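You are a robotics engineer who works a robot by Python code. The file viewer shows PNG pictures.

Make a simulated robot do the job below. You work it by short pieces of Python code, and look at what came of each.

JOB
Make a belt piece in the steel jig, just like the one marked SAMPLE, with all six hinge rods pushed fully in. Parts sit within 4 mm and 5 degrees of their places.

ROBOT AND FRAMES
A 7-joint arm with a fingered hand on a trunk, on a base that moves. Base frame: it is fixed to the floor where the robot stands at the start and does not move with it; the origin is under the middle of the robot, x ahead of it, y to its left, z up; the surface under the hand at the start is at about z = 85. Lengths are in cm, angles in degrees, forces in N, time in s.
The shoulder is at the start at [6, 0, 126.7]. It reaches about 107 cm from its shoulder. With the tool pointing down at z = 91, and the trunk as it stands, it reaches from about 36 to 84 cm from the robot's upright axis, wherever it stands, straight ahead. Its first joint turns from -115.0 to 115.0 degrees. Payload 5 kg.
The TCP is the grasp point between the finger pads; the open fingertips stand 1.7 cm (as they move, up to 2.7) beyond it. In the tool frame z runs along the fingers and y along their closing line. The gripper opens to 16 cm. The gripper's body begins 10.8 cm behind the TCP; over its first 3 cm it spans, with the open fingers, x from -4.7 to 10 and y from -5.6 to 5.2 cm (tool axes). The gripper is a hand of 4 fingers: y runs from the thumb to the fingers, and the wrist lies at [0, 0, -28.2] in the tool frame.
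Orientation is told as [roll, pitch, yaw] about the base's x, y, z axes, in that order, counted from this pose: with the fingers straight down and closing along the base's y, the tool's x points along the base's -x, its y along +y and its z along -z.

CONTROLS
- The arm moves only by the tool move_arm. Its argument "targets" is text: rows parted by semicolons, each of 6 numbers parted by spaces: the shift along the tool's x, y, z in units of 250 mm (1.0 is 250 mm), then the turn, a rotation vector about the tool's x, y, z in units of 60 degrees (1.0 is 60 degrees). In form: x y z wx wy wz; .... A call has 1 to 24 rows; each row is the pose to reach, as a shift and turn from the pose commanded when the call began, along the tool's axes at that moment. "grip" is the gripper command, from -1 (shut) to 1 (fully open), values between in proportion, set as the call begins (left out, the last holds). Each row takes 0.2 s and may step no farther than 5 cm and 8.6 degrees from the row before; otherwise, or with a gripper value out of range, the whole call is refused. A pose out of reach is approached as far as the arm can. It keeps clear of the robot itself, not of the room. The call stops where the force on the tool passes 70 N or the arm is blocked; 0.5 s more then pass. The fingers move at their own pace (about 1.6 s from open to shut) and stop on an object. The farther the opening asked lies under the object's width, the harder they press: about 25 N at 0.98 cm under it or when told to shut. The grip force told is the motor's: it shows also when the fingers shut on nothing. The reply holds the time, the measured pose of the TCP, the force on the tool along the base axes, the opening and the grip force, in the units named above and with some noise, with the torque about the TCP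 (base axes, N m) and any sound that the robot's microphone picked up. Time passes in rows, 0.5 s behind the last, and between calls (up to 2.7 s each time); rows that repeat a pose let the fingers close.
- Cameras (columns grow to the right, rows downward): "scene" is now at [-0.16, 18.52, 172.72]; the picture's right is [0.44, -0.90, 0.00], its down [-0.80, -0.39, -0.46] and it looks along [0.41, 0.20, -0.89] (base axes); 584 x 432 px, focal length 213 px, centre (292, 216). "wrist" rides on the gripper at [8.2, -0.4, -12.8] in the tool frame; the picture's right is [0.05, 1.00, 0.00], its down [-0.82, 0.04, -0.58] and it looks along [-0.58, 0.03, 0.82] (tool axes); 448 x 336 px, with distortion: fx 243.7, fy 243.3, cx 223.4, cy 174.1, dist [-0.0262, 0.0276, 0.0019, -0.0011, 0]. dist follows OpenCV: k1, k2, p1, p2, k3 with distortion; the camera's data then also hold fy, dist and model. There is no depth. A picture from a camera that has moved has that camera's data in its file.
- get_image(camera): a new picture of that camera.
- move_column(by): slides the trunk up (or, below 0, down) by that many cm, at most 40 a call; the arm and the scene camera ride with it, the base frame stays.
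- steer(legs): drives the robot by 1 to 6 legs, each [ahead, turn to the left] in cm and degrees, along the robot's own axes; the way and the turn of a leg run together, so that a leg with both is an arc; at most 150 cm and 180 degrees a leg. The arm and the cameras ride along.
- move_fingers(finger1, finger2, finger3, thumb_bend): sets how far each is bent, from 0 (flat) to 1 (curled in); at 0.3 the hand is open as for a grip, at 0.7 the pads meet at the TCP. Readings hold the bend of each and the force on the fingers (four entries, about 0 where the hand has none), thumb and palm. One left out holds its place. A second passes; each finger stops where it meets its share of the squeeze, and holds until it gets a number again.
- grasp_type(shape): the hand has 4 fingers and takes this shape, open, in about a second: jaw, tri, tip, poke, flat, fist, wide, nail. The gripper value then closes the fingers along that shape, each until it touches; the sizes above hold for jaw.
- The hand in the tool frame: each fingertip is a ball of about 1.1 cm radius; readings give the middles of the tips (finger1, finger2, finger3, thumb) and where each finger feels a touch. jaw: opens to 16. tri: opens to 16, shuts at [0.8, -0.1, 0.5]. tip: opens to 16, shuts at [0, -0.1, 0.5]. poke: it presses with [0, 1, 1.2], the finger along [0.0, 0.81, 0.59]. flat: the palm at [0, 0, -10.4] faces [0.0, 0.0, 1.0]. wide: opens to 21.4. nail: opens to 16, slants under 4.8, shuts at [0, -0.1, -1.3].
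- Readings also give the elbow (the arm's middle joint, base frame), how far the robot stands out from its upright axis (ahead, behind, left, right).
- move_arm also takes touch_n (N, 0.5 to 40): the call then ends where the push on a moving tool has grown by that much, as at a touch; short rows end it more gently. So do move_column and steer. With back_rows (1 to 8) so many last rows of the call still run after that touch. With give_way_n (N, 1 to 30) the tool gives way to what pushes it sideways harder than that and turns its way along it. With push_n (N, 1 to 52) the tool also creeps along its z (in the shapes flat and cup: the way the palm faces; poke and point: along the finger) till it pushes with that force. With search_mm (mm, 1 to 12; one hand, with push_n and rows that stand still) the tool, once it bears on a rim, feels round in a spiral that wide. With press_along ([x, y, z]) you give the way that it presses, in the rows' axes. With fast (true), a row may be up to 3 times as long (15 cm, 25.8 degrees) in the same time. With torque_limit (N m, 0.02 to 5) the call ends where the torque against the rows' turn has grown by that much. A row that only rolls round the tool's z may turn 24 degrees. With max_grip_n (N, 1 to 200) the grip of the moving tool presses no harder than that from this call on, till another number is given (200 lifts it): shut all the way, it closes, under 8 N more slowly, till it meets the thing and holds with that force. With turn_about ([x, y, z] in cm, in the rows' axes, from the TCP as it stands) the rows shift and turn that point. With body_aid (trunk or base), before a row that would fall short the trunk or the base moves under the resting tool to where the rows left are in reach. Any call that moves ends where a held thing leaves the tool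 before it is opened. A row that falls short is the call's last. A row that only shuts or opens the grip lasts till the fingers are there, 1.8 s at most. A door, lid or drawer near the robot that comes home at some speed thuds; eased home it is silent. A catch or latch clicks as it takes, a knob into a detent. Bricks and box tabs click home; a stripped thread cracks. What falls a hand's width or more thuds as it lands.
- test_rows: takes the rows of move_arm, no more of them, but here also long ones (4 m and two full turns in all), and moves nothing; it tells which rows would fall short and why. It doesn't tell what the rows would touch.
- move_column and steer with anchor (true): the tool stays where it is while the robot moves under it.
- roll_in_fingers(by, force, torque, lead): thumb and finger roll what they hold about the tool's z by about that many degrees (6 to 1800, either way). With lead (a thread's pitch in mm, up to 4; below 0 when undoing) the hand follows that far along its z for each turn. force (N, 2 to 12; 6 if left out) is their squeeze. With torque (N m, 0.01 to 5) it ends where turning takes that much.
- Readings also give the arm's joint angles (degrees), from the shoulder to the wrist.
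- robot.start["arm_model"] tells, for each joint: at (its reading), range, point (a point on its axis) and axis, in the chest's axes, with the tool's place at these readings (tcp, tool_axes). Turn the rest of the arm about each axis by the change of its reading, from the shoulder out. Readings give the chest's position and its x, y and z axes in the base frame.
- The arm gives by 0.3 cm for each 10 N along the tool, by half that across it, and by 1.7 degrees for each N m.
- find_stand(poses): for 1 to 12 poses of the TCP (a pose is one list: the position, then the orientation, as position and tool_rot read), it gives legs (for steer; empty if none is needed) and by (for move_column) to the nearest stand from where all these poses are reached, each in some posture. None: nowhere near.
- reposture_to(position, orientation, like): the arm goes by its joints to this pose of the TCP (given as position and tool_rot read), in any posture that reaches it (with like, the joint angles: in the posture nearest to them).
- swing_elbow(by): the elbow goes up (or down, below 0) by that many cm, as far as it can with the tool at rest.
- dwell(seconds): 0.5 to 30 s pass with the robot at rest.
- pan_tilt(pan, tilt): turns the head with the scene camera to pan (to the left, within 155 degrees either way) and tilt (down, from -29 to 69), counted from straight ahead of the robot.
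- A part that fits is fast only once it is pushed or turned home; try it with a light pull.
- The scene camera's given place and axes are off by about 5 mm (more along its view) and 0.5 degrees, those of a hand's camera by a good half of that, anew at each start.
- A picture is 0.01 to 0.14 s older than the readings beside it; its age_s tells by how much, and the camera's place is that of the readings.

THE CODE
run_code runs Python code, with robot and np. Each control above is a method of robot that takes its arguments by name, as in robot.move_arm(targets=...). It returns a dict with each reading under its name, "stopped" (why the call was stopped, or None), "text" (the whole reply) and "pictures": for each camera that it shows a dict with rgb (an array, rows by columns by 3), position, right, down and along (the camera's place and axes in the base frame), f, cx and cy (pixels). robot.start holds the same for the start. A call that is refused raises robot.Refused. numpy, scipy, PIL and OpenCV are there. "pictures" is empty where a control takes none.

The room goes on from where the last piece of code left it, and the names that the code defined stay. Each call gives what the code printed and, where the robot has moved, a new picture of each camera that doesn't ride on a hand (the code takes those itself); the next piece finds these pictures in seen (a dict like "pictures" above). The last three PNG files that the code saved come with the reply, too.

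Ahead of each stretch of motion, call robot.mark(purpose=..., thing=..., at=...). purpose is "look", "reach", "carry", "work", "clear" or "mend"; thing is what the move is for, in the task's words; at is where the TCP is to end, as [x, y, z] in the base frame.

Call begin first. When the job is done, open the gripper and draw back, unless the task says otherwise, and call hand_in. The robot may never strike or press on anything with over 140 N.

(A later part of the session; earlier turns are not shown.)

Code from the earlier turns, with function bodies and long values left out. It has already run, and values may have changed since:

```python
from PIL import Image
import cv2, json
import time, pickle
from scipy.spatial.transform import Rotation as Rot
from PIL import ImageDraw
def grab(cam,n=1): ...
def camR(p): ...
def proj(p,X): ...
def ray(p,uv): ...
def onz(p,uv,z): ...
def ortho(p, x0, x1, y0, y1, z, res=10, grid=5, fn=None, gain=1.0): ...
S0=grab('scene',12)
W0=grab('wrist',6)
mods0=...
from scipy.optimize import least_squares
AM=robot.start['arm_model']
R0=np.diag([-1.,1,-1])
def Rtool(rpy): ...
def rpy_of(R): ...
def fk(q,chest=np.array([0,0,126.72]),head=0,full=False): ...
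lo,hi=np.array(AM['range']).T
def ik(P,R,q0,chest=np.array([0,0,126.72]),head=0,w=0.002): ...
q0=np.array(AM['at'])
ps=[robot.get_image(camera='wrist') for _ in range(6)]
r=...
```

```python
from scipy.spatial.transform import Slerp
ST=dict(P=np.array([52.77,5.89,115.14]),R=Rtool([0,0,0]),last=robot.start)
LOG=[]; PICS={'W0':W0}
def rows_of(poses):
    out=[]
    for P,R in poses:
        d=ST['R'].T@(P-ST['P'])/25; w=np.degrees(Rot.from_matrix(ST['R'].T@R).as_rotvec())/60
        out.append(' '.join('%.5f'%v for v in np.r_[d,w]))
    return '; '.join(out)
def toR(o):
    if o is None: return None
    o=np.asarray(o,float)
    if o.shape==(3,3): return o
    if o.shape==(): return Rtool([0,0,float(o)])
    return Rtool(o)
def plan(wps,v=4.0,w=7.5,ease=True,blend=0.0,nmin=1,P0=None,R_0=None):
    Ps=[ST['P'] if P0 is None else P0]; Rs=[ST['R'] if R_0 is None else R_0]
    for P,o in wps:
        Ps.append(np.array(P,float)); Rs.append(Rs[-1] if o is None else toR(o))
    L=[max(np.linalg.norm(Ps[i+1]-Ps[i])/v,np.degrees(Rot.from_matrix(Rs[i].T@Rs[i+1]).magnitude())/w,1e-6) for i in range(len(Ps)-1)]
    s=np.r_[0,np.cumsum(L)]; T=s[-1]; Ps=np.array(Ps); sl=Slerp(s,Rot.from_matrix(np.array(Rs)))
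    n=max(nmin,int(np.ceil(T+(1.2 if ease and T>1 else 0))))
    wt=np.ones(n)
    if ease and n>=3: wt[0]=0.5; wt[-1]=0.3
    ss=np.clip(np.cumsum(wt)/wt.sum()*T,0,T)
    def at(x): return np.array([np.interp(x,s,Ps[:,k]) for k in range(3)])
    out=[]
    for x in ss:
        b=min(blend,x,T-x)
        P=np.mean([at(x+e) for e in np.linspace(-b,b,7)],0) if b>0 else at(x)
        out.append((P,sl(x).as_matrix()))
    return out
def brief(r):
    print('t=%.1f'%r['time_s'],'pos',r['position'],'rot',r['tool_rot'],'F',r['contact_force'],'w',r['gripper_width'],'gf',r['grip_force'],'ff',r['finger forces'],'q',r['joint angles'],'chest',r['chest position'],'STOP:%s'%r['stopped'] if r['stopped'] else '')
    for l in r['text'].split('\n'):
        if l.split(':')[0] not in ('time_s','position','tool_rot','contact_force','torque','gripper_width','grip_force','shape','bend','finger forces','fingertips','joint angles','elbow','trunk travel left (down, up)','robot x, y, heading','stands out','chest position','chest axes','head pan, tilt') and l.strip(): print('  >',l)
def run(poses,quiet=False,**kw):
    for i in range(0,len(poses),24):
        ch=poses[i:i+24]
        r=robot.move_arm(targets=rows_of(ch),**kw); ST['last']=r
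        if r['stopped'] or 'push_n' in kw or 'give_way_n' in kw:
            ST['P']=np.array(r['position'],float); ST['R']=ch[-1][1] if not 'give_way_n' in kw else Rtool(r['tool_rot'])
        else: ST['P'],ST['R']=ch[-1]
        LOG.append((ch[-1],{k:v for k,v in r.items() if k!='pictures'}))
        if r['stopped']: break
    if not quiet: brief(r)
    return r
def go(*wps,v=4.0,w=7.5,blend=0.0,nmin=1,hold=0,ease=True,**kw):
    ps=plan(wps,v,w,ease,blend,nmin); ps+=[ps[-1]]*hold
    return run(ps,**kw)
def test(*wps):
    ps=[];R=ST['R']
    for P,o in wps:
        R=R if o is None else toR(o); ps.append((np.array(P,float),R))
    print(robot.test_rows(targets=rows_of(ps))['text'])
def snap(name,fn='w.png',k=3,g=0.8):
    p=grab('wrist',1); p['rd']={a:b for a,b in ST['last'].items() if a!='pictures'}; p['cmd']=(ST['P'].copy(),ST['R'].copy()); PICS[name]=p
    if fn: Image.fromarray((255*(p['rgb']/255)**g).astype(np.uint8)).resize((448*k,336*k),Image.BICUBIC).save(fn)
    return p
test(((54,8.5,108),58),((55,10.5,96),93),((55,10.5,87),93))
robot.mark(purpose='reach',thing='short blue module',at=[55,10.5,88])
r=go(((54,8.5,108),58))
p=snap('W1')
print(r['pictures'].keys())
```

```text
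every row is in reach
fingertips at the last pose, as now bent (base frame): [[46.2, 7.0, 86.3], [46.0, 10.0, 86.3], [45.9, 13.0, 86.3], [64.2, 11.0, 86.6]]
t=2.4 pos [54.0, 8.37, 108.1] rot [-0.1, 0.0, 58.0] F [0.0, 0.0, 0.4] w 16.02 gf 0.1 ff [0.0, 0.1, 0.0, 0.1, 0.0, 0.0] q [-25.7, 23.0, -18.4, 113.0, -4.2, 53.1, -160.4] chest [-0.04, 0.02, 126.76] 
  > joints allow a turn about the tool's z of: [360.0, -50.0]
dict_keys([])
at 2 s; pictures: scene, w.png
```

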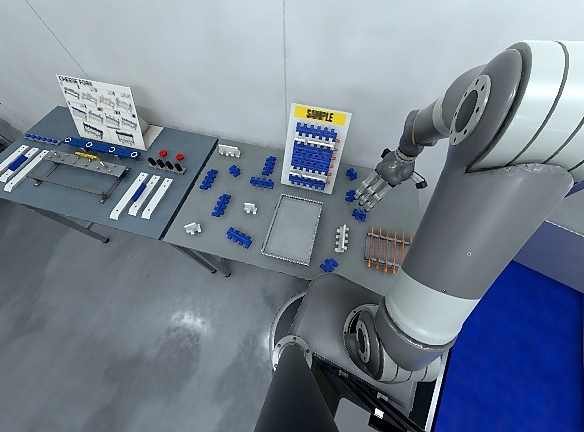

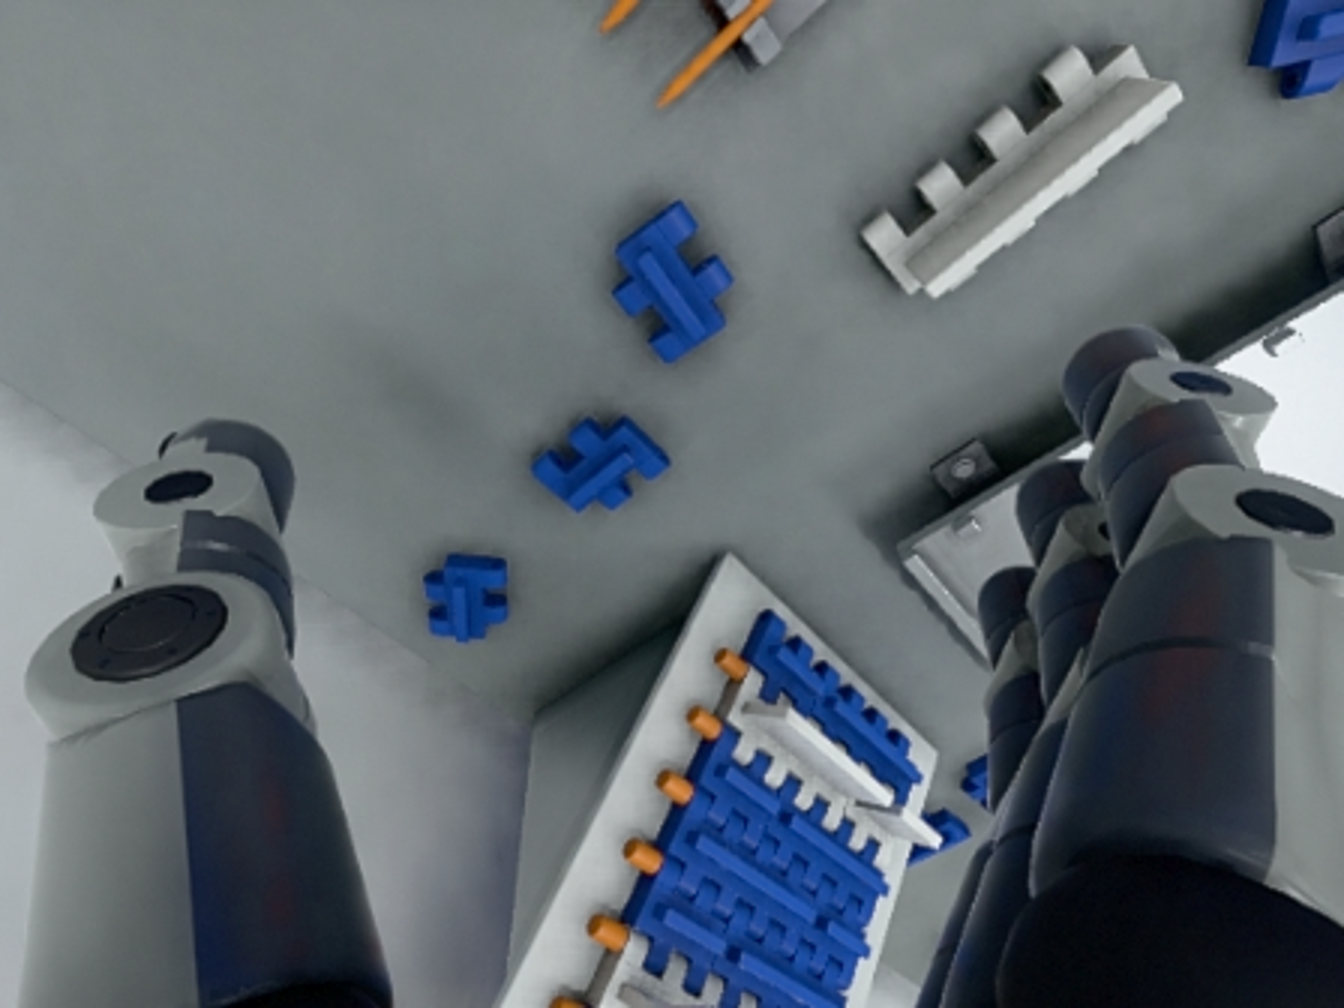

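```python
def zoom(p,box,k,fn=None,g=0.7):
    x0,y0,x1,y1=box
    a=(255*(p['rgb'][y0:y1,x0:x1]/255)**g).astype(np.uint8)
    im=Image.fromarray(a).resize(((x1-x0)*k,(y1-y0)*k),Image.BICUBIC)
    if fn: im.save(fn)
    return im
W1=PICS['W1']
zoom(W1,(175,175,335,336),8,'a.png',0.8)
zoom(W1,(170,0,448,180),5,'b.png',0.8)
print({k:v for k,v in W1.items() if k not in('rgb','rd','cmd')})
```

```text
{'position': array([ 50.23,   1.26, 120.76]), 'right': array([-0.8742,  0.4855, -0.002 ]), 'down': array([0.3958, 0.715 , 0.5763]), 'along': array([ 0.2812,  0.5031, -0.8172]), 'f': 243.7, 'cx': 223.4, 'cy': 174.1, 'fy': 243.3, 'dist': array([-0.0262,  0.0276,  0.0019, -0.0011,  0.    ]), 'model': 'radial', 'age_s': 0.036}
at 2 s; pictures: a.png, b.png
```

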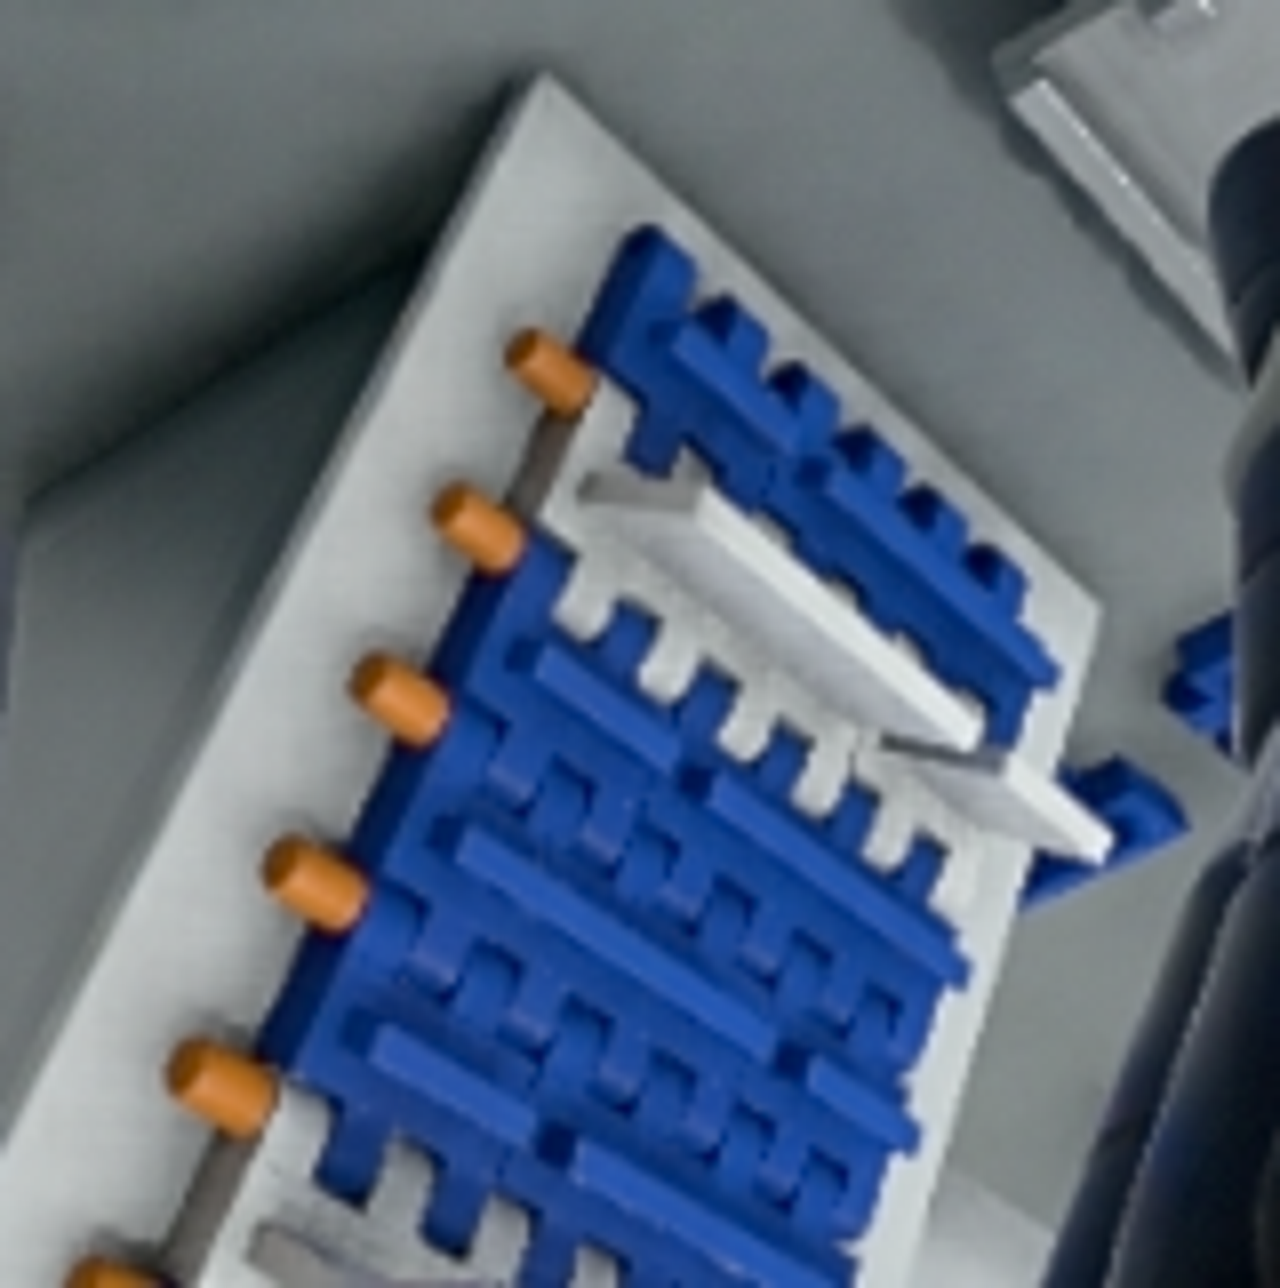

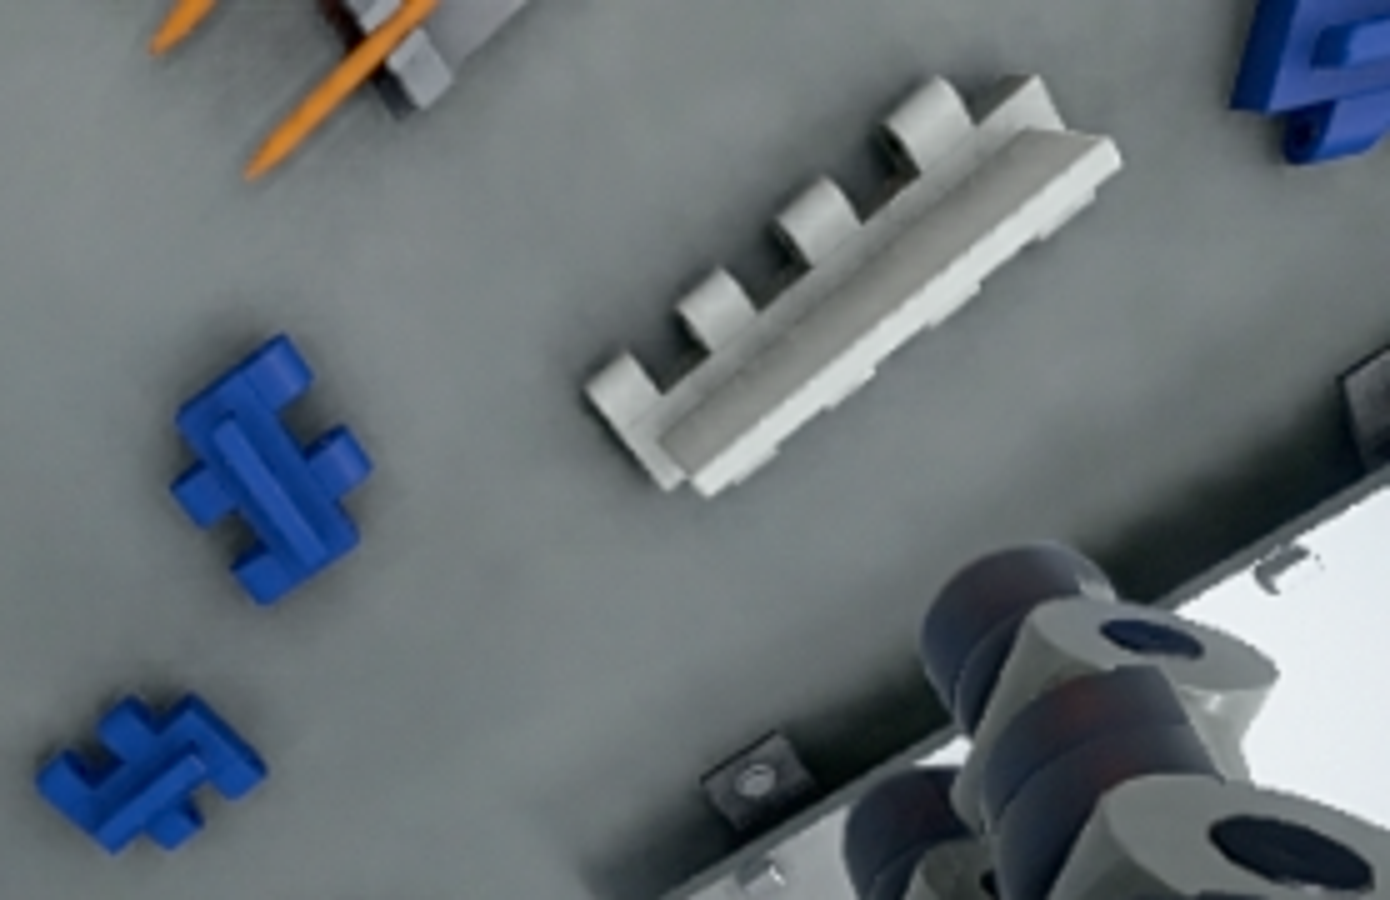

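```python
from scipy.ndimage import map_coordinates, gaussian_filter
# module frame: x across (row direction), y along the rod, z up, origin mid-bottom
SH=dict(P=3.8,kp=3.0,kw=1.35,T=1.2,bw=1.2,rt=0.7,rh=1.0,re=0.7,fh=3.0,ft=0.6,fe=0.3,ee=0.07)
def prims(kind,s):
    n=2 if kind[0]=='S' else 4; L=n*s['kp']/2; r=s['T']/2; out=[]
    out.append(('b',np.array([-s['bw'],-L+s['ee'],0]),np.array([s['bw'],L-s['ee'],s['T']])))
    if kind[1]=='B': out.append(('b',np.array([-s['rt']/2,-L+s['re'],s['T']]),np.array([s['rt']/2,L-s['re'],s['T']+s['rh']])))
    else: out.append(('b',np.array([-s['ft']/2,-L+s['fe'],s['T']]),np.array([s['ft']/2,L-s['fe'],s['T']+s['fh']])))
    for sg in (1,-1):
        for i in range(n):
            yc=sg*(L-s['kp']/4-i*s['kp'])
            out.append(('k',sg,yc))
    return out
def edges(kind,s,camM,step=0.25):
    # list of points and tangents (module frame); fixed count for a kind
    pts=[];tan=[];tag=[]
    def seg(a,b,n,t):
        a=np.array(a,float);b=np.array(b,float); u=(np.arange(n)+1)/(n+1)
        pts.append(a+(b-a)*u[:,None]); tan.append(np.tile((b-a)/np.linalg.norm(b-a),(n,1))); tag.extend([t]*n)
    nn=2 if kind[0]=='S' else 4; r=s['T']/2; T=s['T']; bw=s['bw']; kw=s['kw']/2
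    pr=prims(kind,s); a,b=pr[0][1:]
    for sg in (1,-1):
        y=b[1]*sg
        seg([-bw,y,T],[bw,y,T],8,'end'); seg([-bw,y,0],[bw,y,0],8,'endb')
        seg([-sg*bw,y,0],[-sg*bw,y,T],3,'v')
    a,b=pr[1][1:]; nz=2 if kind[1]=='B' else 8
    for x in (a[0],b[0]):
        seg([x,a[1],b[2]],[x,b[1],b[2]],8*nn,'rib')
        for y in (a[1],b[1]): seg([x,y,a[2]],[x,y,b[2]],nz,'ribv')
    for y in (a[1],b[1]): seg([a[0],y,b[2]],[b[0],y,b[2]],2,'ribe'); seg([a[0],y,a[2]],[b[0],y,a[2]],2,'ribb')
    for _,sg,yc in pr[2:]:
        xc=sg*s['P']/2
        for y in (yc-kw,yc+kw):
            seg([sg*bw,y,T],[xc,y,T],3,'k'); seg([sg*bw,y,0],[xc,y,0],3,'kb')
            th=np.radians(np.linspace(-70,70,6))
            pts.append(np.c_[xc+sg*r*np.cos(th),np.full(6,y),r+r*np.sin(th)]); tan.append(np.c_[-sg*np.sin(th),np.zeros(6),np.cos(th)]); tag.extend(['kr']*6)
        d=np.array([camM[0]-xc,camM[2]-r]); ph=np.arctan2(d[1],d[0]); al=np.arccos(min(1,r/np.linalg.norm(d)))
        c=[ph+al,ph-al]; th=c[int(np.argmax([sg*np.cos(t) for t in c]))]
        seg([xc+r*np.cos(th),yc-kw,r+r*np.sin(th)],[xc+r*np.cos(th),yc+kw,r+r*np.sin(th)],4,'ks')
        y0=yc-sg*kw; y1=yc-sg*(s['kp']-kw); L=nn*s['kp']/2-s['ee']; y1=np.clip(y1,-L,L)
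        seg([sg*bw,y0,T],[sg*bw,y1,T],4,'gap'); seg([sg*bw,y0,0],[sg*bw,y1,0],4,'gapb')
    return np.vstack(pts),np.vstack(tan),np.array(tag)
def inside(kind,s,X,m=0.02):
    ins=np.zeros(X.shape[:-1],bool); r=s['T']/2
    for p in prims(kind,s):
        if p[0]=='b': ins|=np.all((X>p[1]+m)&(X<p[2]-m),-1)
        else:
            x=X[...,0]*p[1]-s['P']/2; z=X[...,2]-r
            ins|=(np.abs(X[...,1]-p[2])<s['kw']/2-m)&(X[...,0]*p[1]>0)&(np.hypot(np.maximum(x,0),z)<r-m)
    return ins
def visible(kind,s,X,camM):
    d=camM-X; d/=np.linalg.norm(d,axis=1)[:,None]
    t=np.r_[np.arange(0.06,2.5,0.06),np.arange(2.5,8,0.15)]
    return ~inside(kind,s,X[:,None]+d[:,None]*t[None,:,None]).any(1)
def pose6(v):
    v=np.asarray(v,float); return v[:3],Rot.from_euler('zyx',[0,0,0]).as_matrix()@Rot.from_euler('xyz',v[3:6],degrees=True).as_matrix()
CAL=np.zeros(6)
def cam(p,cal=None,dp=None):
    cal=CAL if cal is None else cal
    if 'dist' not in p: return p
    c=cal if dp is None else cal+dp
    R=camR(p); q=dict(p); q['position']=p['position']+R.T@c[:3]
    R2=Rot.from_rotvec(np.radians(c[3:])).as_matrix().T@R
    q['right'],q['down'],q['along']=R2
    return q
def mproj(c,kind,s,v):
    t,R=pose6(v); camM=R.T@(c['position']-t)
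    X,Tn,tag=edges(kind,s,camM); return X,Tn,tag,camM,t,R
def findedge(p,uv,nrm,rng):
    if 'fl' not in p: p['fl']=[gaussian_filter(p['rgb'][...,k].astype(float),0.5) for k in range(3)]
    o=np.arange(-rng-0.5,rng+0.51,0.1); Q=uv[:,None]+nrm[:,None]*o[None,:,None]; tn=np.c_[-nrm[:,1],nrm[:,0]]
    pr=0
    for e in (-0.7,0,0.7):
        Z=Q+tn[:,None]*e
        pr=pr+np.stack([map_coordinates(f,[Z[...,1],Z[...,0]],order=3,mode='nearest') for f in p['fl']],-1)/3
    g=np.linalg.norm(pr[:,10:]-pr[:,:-10],axis=-1); oo=o[5:-5]
    k=np.argmax(g*np.exp(-0.5*(oo/(rng*1.2))**2),1)
    i=np.arange(len(k))
    for _ in range(15):
        kp=np.clip(k+1,0,g.shape[1]-1); km=np.clip(k-1,0,g.shape[1]-1)
        k=np.where(g[i,kp]>g[i,k],kp,np.where(g[i,km]>g[i,k],km,k))
    ok=(k>0)&(k<g.shape[1]-1)
    return oo[k],g[i,k]*ok
PIX0=0.0
def match(p,c,kind,s,v,rng,mask=None,others=(),gmin=7):
    X,Tn,tag,camM,t,R=mproj(c,kind,s,v)
    vis=visible(kind,s,X,camM); Xw=X@R.T+t
    for k2,v2 in others:
        t2,R2=pose6(v2)
        if np.linalg.norm(t2-t)<18: vis&=visible(k2,s,(Xw-t2)@R2,R2.T@(c['position']-t2))
    uv=proj(c,Xw); d=proj(c,Xw+0.01*Tn@R.T)-uv; ln=np.linalg.norm(d,axis=1); nrm=np.c_[-d[:,1],d[:,0]]/ln[:,None]
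    H,W=p['rgb'].shape[:2]; vis&=(uv[:,0]>3)&(uv[:,0]<W-4)&(uv[:,1]>3)&(uv[:,1]<H-4)&(ln>0.3*np.median(ln))
    if mask is not None: vis&=~mask[np.clip(uv[:,1].round().astype(int),0,H-1),np.clip(uv[:,0].round().astype(int),0,W-1)]
    idx=np.where(vis)[0]
    if len(idx)==0: return idx,np.zeros((0,2)),np.zeros((0,2)),np.zeros(0)
    o,g=findedge(p,uv[idx],nrm[idx],rng); k=g>gmin; idx=idx[k]
    return idx,uv[idx]+nrm[idx]*o[k,None],nrm[idx],np.minimum(g[k]/30,1)
def mres(c,kind,s,v,m):
    X,Tn,tag,camM,t,R=mproj(c,kind,s,v)
    return np.sum((proj(c,X[m[0]]@R.T+t)-m[1])*m[2],1)*m[3]
def overlay(p,items,box,k,fn=None,s=None,g=0.7,c=None):
    s=s or SH; im=zoom(p,box,k,None,g); d=ImageDraw.Draw(im); c=c or cam(p)
    for kind,v in items:
        X,Tn,tag,camM,t,R=mproj(c,kind,s,v); vis=visible(kind,s,X,camM)
        for u in proj(c,X[vis]@R.T+t):
            a,b=(u[0]+.5-box[0])*k,(u[1]+.5-box[1])*k; d.ellipse([a-1.5,b-1.5,a+1.5,b+1.5],fill=(255,40,0))
    if fn: im.save(fn)
    return im
def tri(obs):
    A=np.zeros((3,3));b=np.zeros(3)
    for p,uv in obs:
        c=cam(p); d=ray(c,uv); M=np.eye(3)-np.outer(d,d); A+=M; b+=M@c['position']
    X=np.linalg.solve(A,b); return X,[np.round(proj(cam(p),X)-uv,1) for p,uv in obs]
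print(tri([(W0,(371/1,23)),(W1,(320.5,155.5))]))
print(tri([(W0,(333.3,114.3)),(W1,(242.5,183.5))]))
print(tri([(W0,(207.3,60.7)),(W1,(219.3,35.3))]))
print(tri([(W0,(250,82)),(W1,(223.8,93.5))]))
```

```text
(array([46.0180156 , 27.97249288, 84.81083171]), [array([0.2, 0.6]), array([ 0.3, -0.4])])
(array([60.24300976, 26.32325852, 85.68133537]), [array([0.1, 0.2]), array([ 0.1, -0.2])])
(array([52.02547284,  3.49419115, 88.3860341 ]), [array([0.8, 0.9]), array([ 0.4, -1.6])])
(array([55.34233599, 10.46532458, 85.79808156]), [array([0.1, 0.1]), array([ 0.1, -0.1])])
at 2 s; pictures: none, as the robot has not moved
```

```python
OBJ={'SB4':[55.2,10.45,2],'SB3':[63.6,17.1,100],'SB2':[76.1,21.3,140],'LW2':[39.8,14.0,103]}
ZT=84.8
def v6(n,z=None): o=OBJ[n]; return np.array([o[0],o[1],ZT if z is None else z,0,0,o[2]])
def bundle(obs,shape=(),cal=True,zt=True,iters=(3,2,1.5,1.2),verbose=True):
    global ZT,CAL
    names=sorted({n for _,n in obs}); pn=sorted({a for a,_ in obs}); SH0=dict(SH)
    x=np.r_[np.ravel([OBJ[n] for n in names]),ZT,CAL,[SH[k] for k in shape],np.zeros(6*len(pn))].astype(float)
    N=3*len(names); z0=ZT; c0=CAL.copy()
    def un(x):
        s=dict(SH); s.update({k:x[N+7+i] for i,k in enumerate(shape)})
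        dp=x[N+7+len(shape):].reshape(-1,6)
        cs={a:cam(PICS[a],x[N+1:N+7],dp[i]) for i,a in enumerate(pn)}
        vs={n:np.array([x[3*i],x[3*i+1],x[N],0,0,x[3*i+2]]) for i,n in enumerate(names)}
        return s,cs,vs,dp
    for rng in iters:
        s,cs,vs,dp=un(x); ms=[match(PICS[a],cs[a],n[:2],s,vs[n],rng,PICS[a].get('mask')) for a,n in obs]
        def f(x):
            s,cs,vs,dp=un(x)
            r=np.concatenate([mres(cs[a],n[:2],s,vs[n],m) for (a,n),m in zip(obs,ms)])/0.4
            r=np.sign(r)*np.sqrt(np.log1p(r*r))
            return np.r_[r,(x[N+1:N+7]/np.array([.25,.25,.35,.3,.3,.3]) if cal else (x[N+1:N+7]-c0)*1e3),(x[N]-z0)*(0.5 if zt else 1e3),[(s[k]-SH0[k])/0.3 for k in shape],(dp/np.array([.015]*3+[.03]*3)).ravel()]
        sol=least_squares(f,x,max_nfev=15,diff_step=None,x_scale=1.0); x=sol.x
    s,cs,vs,dp=un(x); SH.update(s); ZT=x[N]; CAL=x[N+1:N+7].copy()
    for i,n in enumerate(names): OBJ[n]=x[3*i:3*i+3].tolist()
    for i,a in enumerate(pn): PICS[a]['dp']=dp[i]
    if verbose:
        sd=np.sqrt(np.diag(np.linalg.inv(sol.jac.T@sol.jac)))
        print('ZT',round(ZT,3),'+-',sd[N].round(3),'CAL',CAL.round(3),sd[N+1:N+7].round(3)); print({k:round(float(v),3) for k,v in SH.items()}); print({n:np.round(OBJ[n],2).tolist() for n in names})
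        print([(a,n,len(m[0]),round(float(np.median(np.abs(mres(cs[a],n[:2],s,vs[n],m)))),2)) for (a,n),m in zip(obs,ms)])
t=time.time()
obs=[('W0','SB4'),('W0','SB3'),('W0','SB2'),('W1','SB4'),('W1','SB3'),('W1','SB2'),('W1','LW2')]
bundle(obs,iters=(4,3,2))
bundle(obs,shape=('P','kw','T','bw','rt','rh','re','fh','ft','fe','ee'))
print(time.time()-t)
overlay(W1,[(n[:2],v6(n)) for n in OBJ],(130,0,410,225),5,'a.png')
overlay(W0,[(n[:2],v6(n)) for n in OBJ],(220,0,320,205),6,'b.png')
```

```text
ZT 85.55 +- 0.308 CAL [ 0.325 -0.174 -0.212 -0.182 -0.032 -0.101] [0.063 0.181 0.256 0.113 0.18  0.247]
{'P': 3.8, 'kp': 3.0, 'kw': 1.35, 'T': 1.2, 'bw': 1.2, 'rt': 0.7, 'rh': 1.0, 're': 0.7, 'fh': 3.0, 'ft': 0.6, 'fe': 0.3, 'ee': 0.07}
{'LW2': [40.0, 13.66, 105.77], 'SB2': [75.92, 21.49, 144.11], 'SB3': [63.34, 17.4, 103.2], 'SB4': [55.11, 10.61, 6.42]}
[('W0', 'SB4', 165, 0.2), ('W0', 'SB3', 170, 0.19), ('W0', 'SB2', 170, 0.14), ('W1', 'SB4', 166, 0.17), ('W1', 'SB3', 164, 0.18), ('W1', 'SB2', 173, 0.16), ('W1', 'LW2', 229, 0.52)]
ZT 85.064 +- 0.309 CAL [ 0.397 -0.15  -0.225 -0.074 -0.119 -0.179] [0.062 0.182 0.257 0.117 0.179 0.247]
{'P': 3.815, 'kp': 3.0, 'kw': 1.388, 'T': 1.313, 'bw': 1.159, 'rt': 0.721, 'rh': 1.09, 're': 0.696, 'fh': 3.57, 'ft': 0.755, 'fe': 0.022, 'ee': 0.037}
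{'LW2': [39.92, 13.6, 105.6], 'SB2': [76.15, 21.65, 144.7], 'SB3': [63.47, 17.49, 103.39], 'SB4': [55.14, 10.65, 6.62]}
[('W0', 'SB4', 165, 0.18), ('W0', 'SB3', 176, 0.1), ('W0', 'SB2', 172, 0.09), ('W1', 'SB4', 161, 0.1), ('W1', 'SB3', 172, 0.1), ('W1', 'SB2', 167, 0.1), ('W1', 'LW2', 230, 0.1)]
83.53155565261841
at 2 s; pictures: a.png, b.png
```

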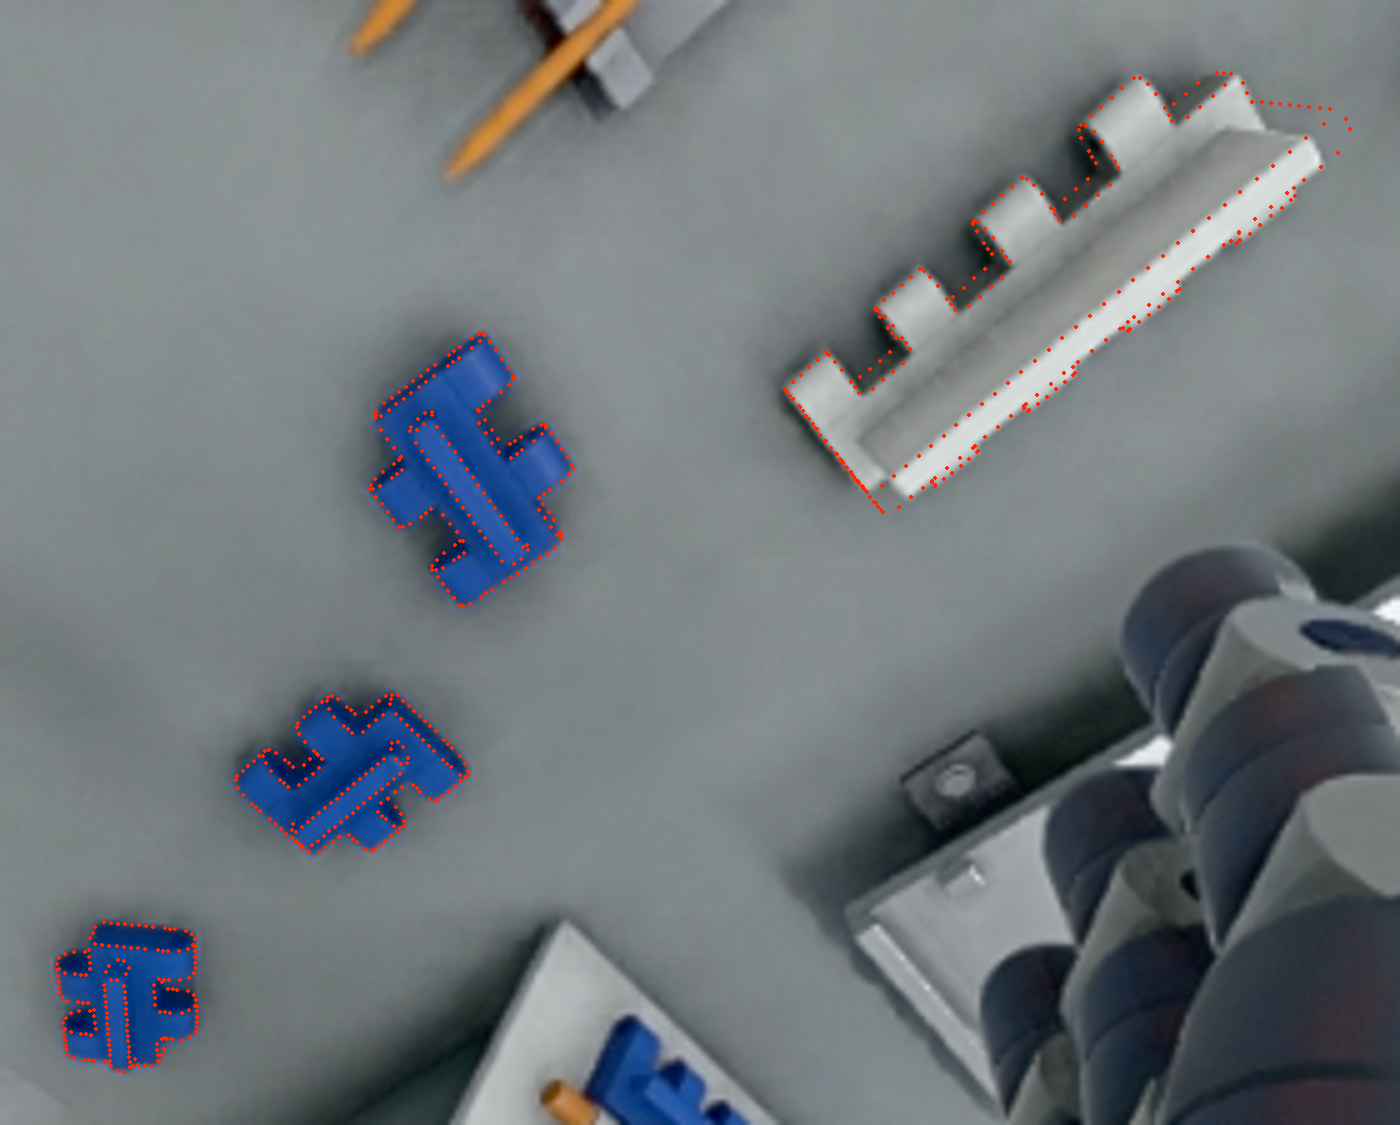

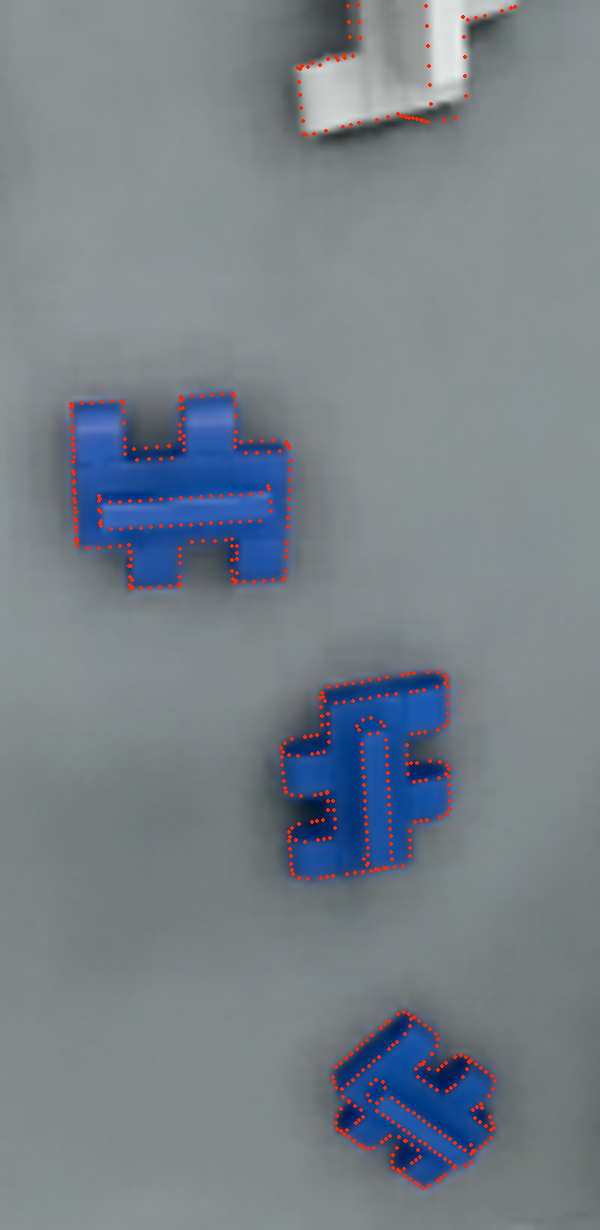

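```python
SH['fe']=0.7
def gv(wcm): return -1+2*wcm/16
r=robot.grasp_type(shape='tip'); ST['last']=r; brief(r); print(r['fingertips'],r['bend'])
r=go(((55.14,10.65,93.5),96.6),grip=gv(3.2),v=3,hold=1)
print(r['fingertips'],r['bend'])
p=snap('W2')
```

```text
t=3.3 pos [54.01, 8.38, 108.08] rot [-0.1, 0.0, 58.0] F [0.0, 0.5, -0.1] w 16.02 gf 0.1 ff [0.0, 0.1, 0.0, 0.0, 0.0, 0.0] q [-25.7, 23.0, -18.4, 113.0, -4.2, 53.1, -160.3] chest [-0.03, 0.01, 126.76] 
[[3.09, 11.83, -0.95], [-0.02, 8.96, 0.61], [-3.04, 11.83, -0.88], [-0.01, -9.29, 0.3]] [0.06, 0.3, 0.06, 0.25]
t=5.4 pos [55.21, 10.64, 93.42] rot [0.0, -0.1, 96.5] F [-0.3, -0.5, -0.6] w 4.57 gf 0.1 ff [0.0, 0.0, 0.1, 0.0, 0.1, 0.0] q [-0.1, 40.7, 14.6, 111.1, -28.0, 35.5, -167.9] chest [-0.04, 0.01, 126.7] 
  > joints allow a turn about the tool's z of: [360.0, -20.0]
[[2.98, 12.49, -1.5], [-0.01, 2.81, 0.62], [-3.06, 12.55, -1.48], [-0.05, -4.12, 0.35]] [0.01, 0.61, 0.01, 0.56]
at 6 s; pictures: scene, w.png
```

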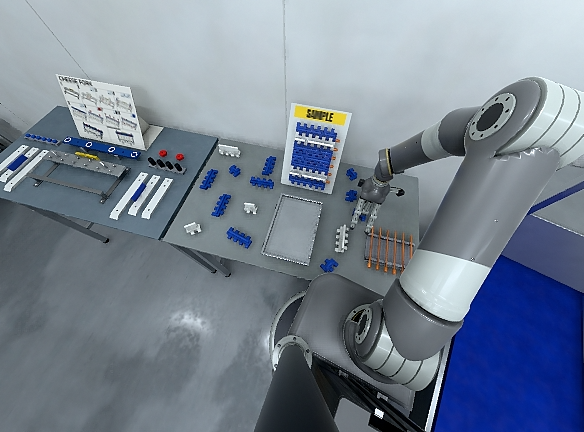

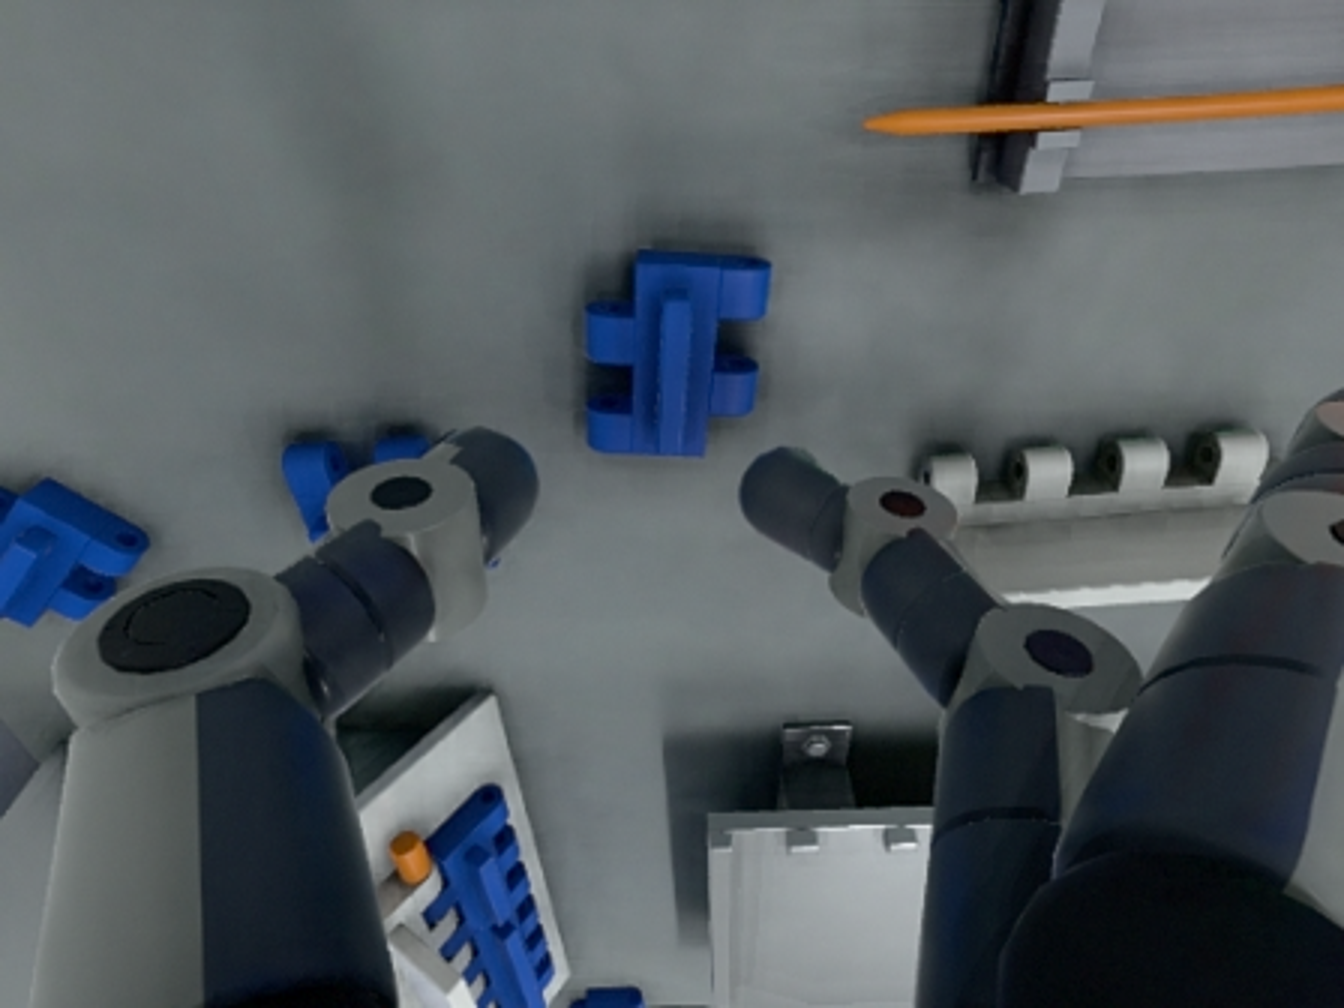

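```python
def bundle(obs,shape=(),cal=True,zt=True,iters=(3,2,1.5,1.2),verbose=True,sp=(.02,.04)):
    global ZT,CAL
    names=sorted({n for _,n in obs}); pn=sorted({a for a,_ in obs}); SH0=dict(SH)
    x=np.r_[np.ravel([OBJ[n] for n in names]),ZT,CAL,[SH[k] for k in shape],np.zeros(6*len(pn))].astype(float)
    N=3*len(names); z0=ZT; c0=CAL.copy(); ns=len(shape)
    def un(x):
        s=dict(SH); s.update({k:x[N+7+i] for i,k in enumerate(shape)})
        dp=x[N+7+ns:].reshape(-1,6)
        cs={a:cam(PICS[a],x[N+1:N+7],dp[i]) for i,a in enumerate(pn)}
        vs={n:np.array([x[3*i],x[3*i+1],x[N],0,0,x[3*i+2]]) for i,n in enumerate(names)}
        return s,cs,vs,dp
    for rng in iters:
        s,cs,vs,dp=un(x); ms=[match(PICS[a],cs[a],n[:2],s,vs[n],rng,PICS[a].get('mask')) for a,n in obs]
        lin=[]; s0=x[N+7:N+7+ns].copy()
        for (a,n),m in zip(obs,ms):
            X0=mproj(cs[a],n[:2],s,vs[n])[0][m[0]]
            D=np.array([(mproj(cs[a],n[:2],{**s,k:s[k]+1e-3},vs[n])[0][m[0]]-X0)/1e-3 for k in shape]).reshape(ns,len(X0),3)
            lin.append((X0,D))
        def f(x):
            s,cs,vs,dp=un(x); rr=[]; ds=x[N+7:N+7+ns]-s0
            for (a,n),m,(X0,D) in zip(obs,ms,lin):
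                t,R=pose6(vs[n]); X=X0+np.tensordot(ds,D,1)
                rr.append(np.sum((proj(cs[a],X@R.T+t)-m[1])*m[2],1)*m[3])
            r=np.concatenate(rr)/0.4
            r=np.sign(r)*np.sqrt(np.log1p(r*r))
            return np.r_[r,(x[N+1:N+7]/np.array([.25,.25,.35,.3,.3,.3]) if cal else (x[N+1:N+7]-c0)*1e3),(x[N]-z0)*(0.5 if zt else 1e3),[(s[k]-SH0[k])/0.3 for k in shape],(dp/np.array([sp[0]]*3+[sp[1]]*3)).ravel()]
        sol=least_squares(f,x,max_nfev=8); x=sol.x
    s,cs,vs,dp=un(x); SH.update(s); ZT=x[N]; CAL=x[N+1:N+7].copy()
    for i,n in enumerate(names): OBJ[n]=x[3*i:3*i+3].tolist()
    for i,a in enumerate(pn): PICS[a]['dp']=dp[i]
    if verbose:
        sd=np.sqrt(np.diag(np.linalg.inv(sol.jac.T@sol.jac)))
        print('ZT',round(ZT,3),'+-',sd[N].round(3),'CAL',CAL.round(3),sd[N+1:N+7].round(3)); print({k:round(float(v),3) for k,v in SH.items()}); print({n:np.round(OBJ[n],2).tolist() for n in names})
        print([(a,n,len(m[0]),round(float(np.median(np.abs(mres(cs[a],n[:2],s,vs[n],m)))),2)) for (a,n),m in zip(obs,ms)])
        print({a:dp[i].round(2).tolist() for i,a in enumerate(pn)})
def polymask(polys,k=3):
    m=np.zeros((336,448),np.uint8)
    for q in polys: cv2.fillPoly(m,[(np.array(q)/k).round().astype(np.int32)],1)
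    return m>0
W2=PICS['W2']
W2['mask']=polymask([[(430,415),(550,430),(550,560),(340,760),(430,1008),(0,1008),(30,620),(310,540),(320,470)],[(730,440),(830,440),(970,490),(1010,590),(1190,600),(1250,470),(1344,370),(1344,1008),(910,1008),(920,700),(730,530)]])
t=time.time()
obs+= [('W2','SB4'),('W2','SB2'),('W2','LW2')]
bundle(obs,iters=(5,3,2),verbose=False)
bundle(obs,shape=('P','kp','kw','T','bw','rt','rh','re','fh','ft','fe','ee'),iters=(2,1.5,1.2))
print(time.time()-t)
overlay(W2,[(n[:2],v6(n)) for n in OBJ],(0,60,448,230),3,'a.png')
overlay(W2,[(n[:2],v6(n)) for n in ['SB4']],(180,70,270,170),12,'b.png',g=0.55)
```

```text
ZT 85.326 +- 0.307 CAL [ 0.35  -0.287 -0.426 -0.27  -0.027 -0.233] [0.053 0.177 0.25  0.075 0.172 0.24 ]
{'P': 3.78, 'kp': 2.987, 'kw': 1.38, 'T': 1.339, 'bw': 1.153, 'rt': 0.729, 'rh': 1.066, 're': 0.678, 'fh': 3.543, 'ft': 0.741, 'fe': 0.655, 'ee': 0.04}
{'LW2': [39.85, 13.47, 105.7], 'SB2': [75.96, 21.6, 144.74], 'SB3': [63.3, 17.41, 103.5], 'SB4': [55.01, 10.57, 6.68]}
[('W0', 'SB4', 165, 0.18), ('W0', 'SB3', 176, 0.1), ('W0', 'SB2', 172, 0.09), ('W1', 'SB4', 162, 0.1), ('W1', 'SB3', 171, 0.09), ('W1', 'SB2', 166, 0.1), ('W1', 'LW2', 252, 0.1), ('W2', 'SB4', 167, 0.12), ('W2', 'SB2', 81, 0.1), ('W2', 'LW2', 96, 0.1)]
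{'W0': [-0.01, -0.0, 0.01, 0.02, -0.05, -0.01], 'W1': [0.03, 0.01, -0.01, -0.04, 0.07, 0.0], 'W2': [-0.02, -0.01, -0.0, 0.01, -0.02, 0.01]}
14.787163019180298
at 6 s; pictures: a.png, b.png
```

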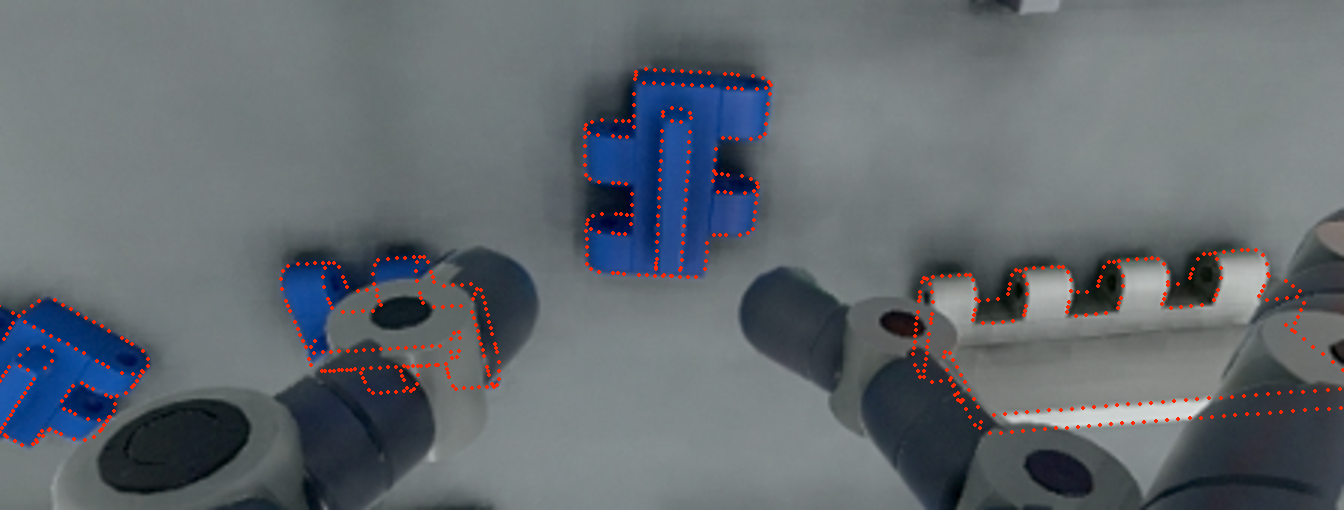

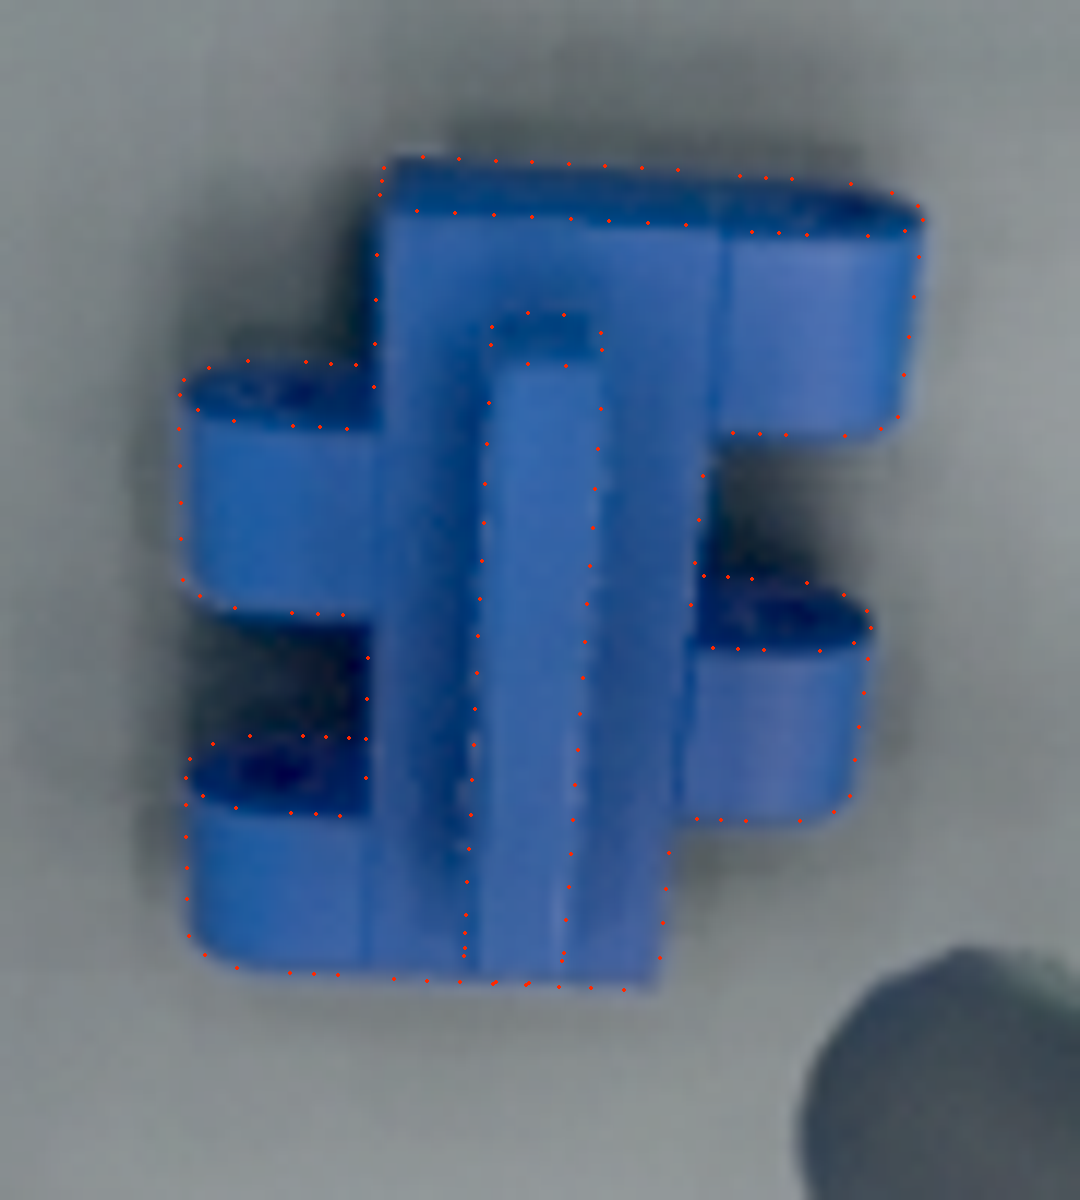

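```python
p=snap('W2b',None)
print(p['position'],W2['position'])
def toolpose(p):
    # TCP pose that belongs to a picture's given camera pose
    Rc=camR(p); R=Rc.T@MR.T; return p['position']-R@Mt, R
Ms=[];ts=[]
for a in ('W0','W1','W2'):
    q=PICS[a]; rd=q.get('rd',robot.start); R=Rtool(rd['tool_rot']); ts.append(R.T@(q['position']-rd['position'])); Ms.append(R.T@camR(q).T)
    print(ts[-1].round(3),Rot.from_matrix(Ms[-1]).as_rotvec(degrees=True).round(3))
Mt=np.mean(ts,0); MR=Rot.from_matrix(np.array(Ms)).mean().as_matrix()
def drawtips(p,tips,box,k,fn,r=1.1):
    im=zoom(p,box,k,None,0.6); d=ImageDraw.Draw(im); c=cam(p); P,R=toolpose(p)
    for t in tips:
        X=P+R@np.array(t); dd=X-c['position']; dd/=np.linalg.norm(dd); a=np.cross(dd,[0,0,1.]); a/=np.linalg.norm(a); b=np.cross(dd,a)
        for th in np.linspace(0,2*np.pi,40):
            u=proj(c,X+r*(a*np.cos(th)+b*np.sin(th))); A,B=(u[0]+.5-box[0])*k,(u[1]+.5-box[1])*k; d.ellipse([A-1.5,B-1.5,A+1.5,B+1.5],fill=(255,40,0))
    im.save(fn)
drawtips(W2,W2['rd']['fingertips'],(110,120,330,230),6,'a.png')
drawtips(p,W2['rd']['fingertips'],(110,120,330,230),6,'b.png')
drawtips(W1,W1['rd']['fingertips'],(20,90,430,230),3,'c.png')
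```

```text
[ 56.7    2.69 106.23] [ 56.69   2.67 106.24]
[  8.058  -0.508 -12.875] [-28.024 -26.725  84.028]
[  8.027  -0.593 -12.659] [-28.068 -26.675  84.063]
[  8.064  -0.568 -12.834] [-28.065 -26.556  84.102]
at 6 s; pictures: a.png, b.png, c.png
```

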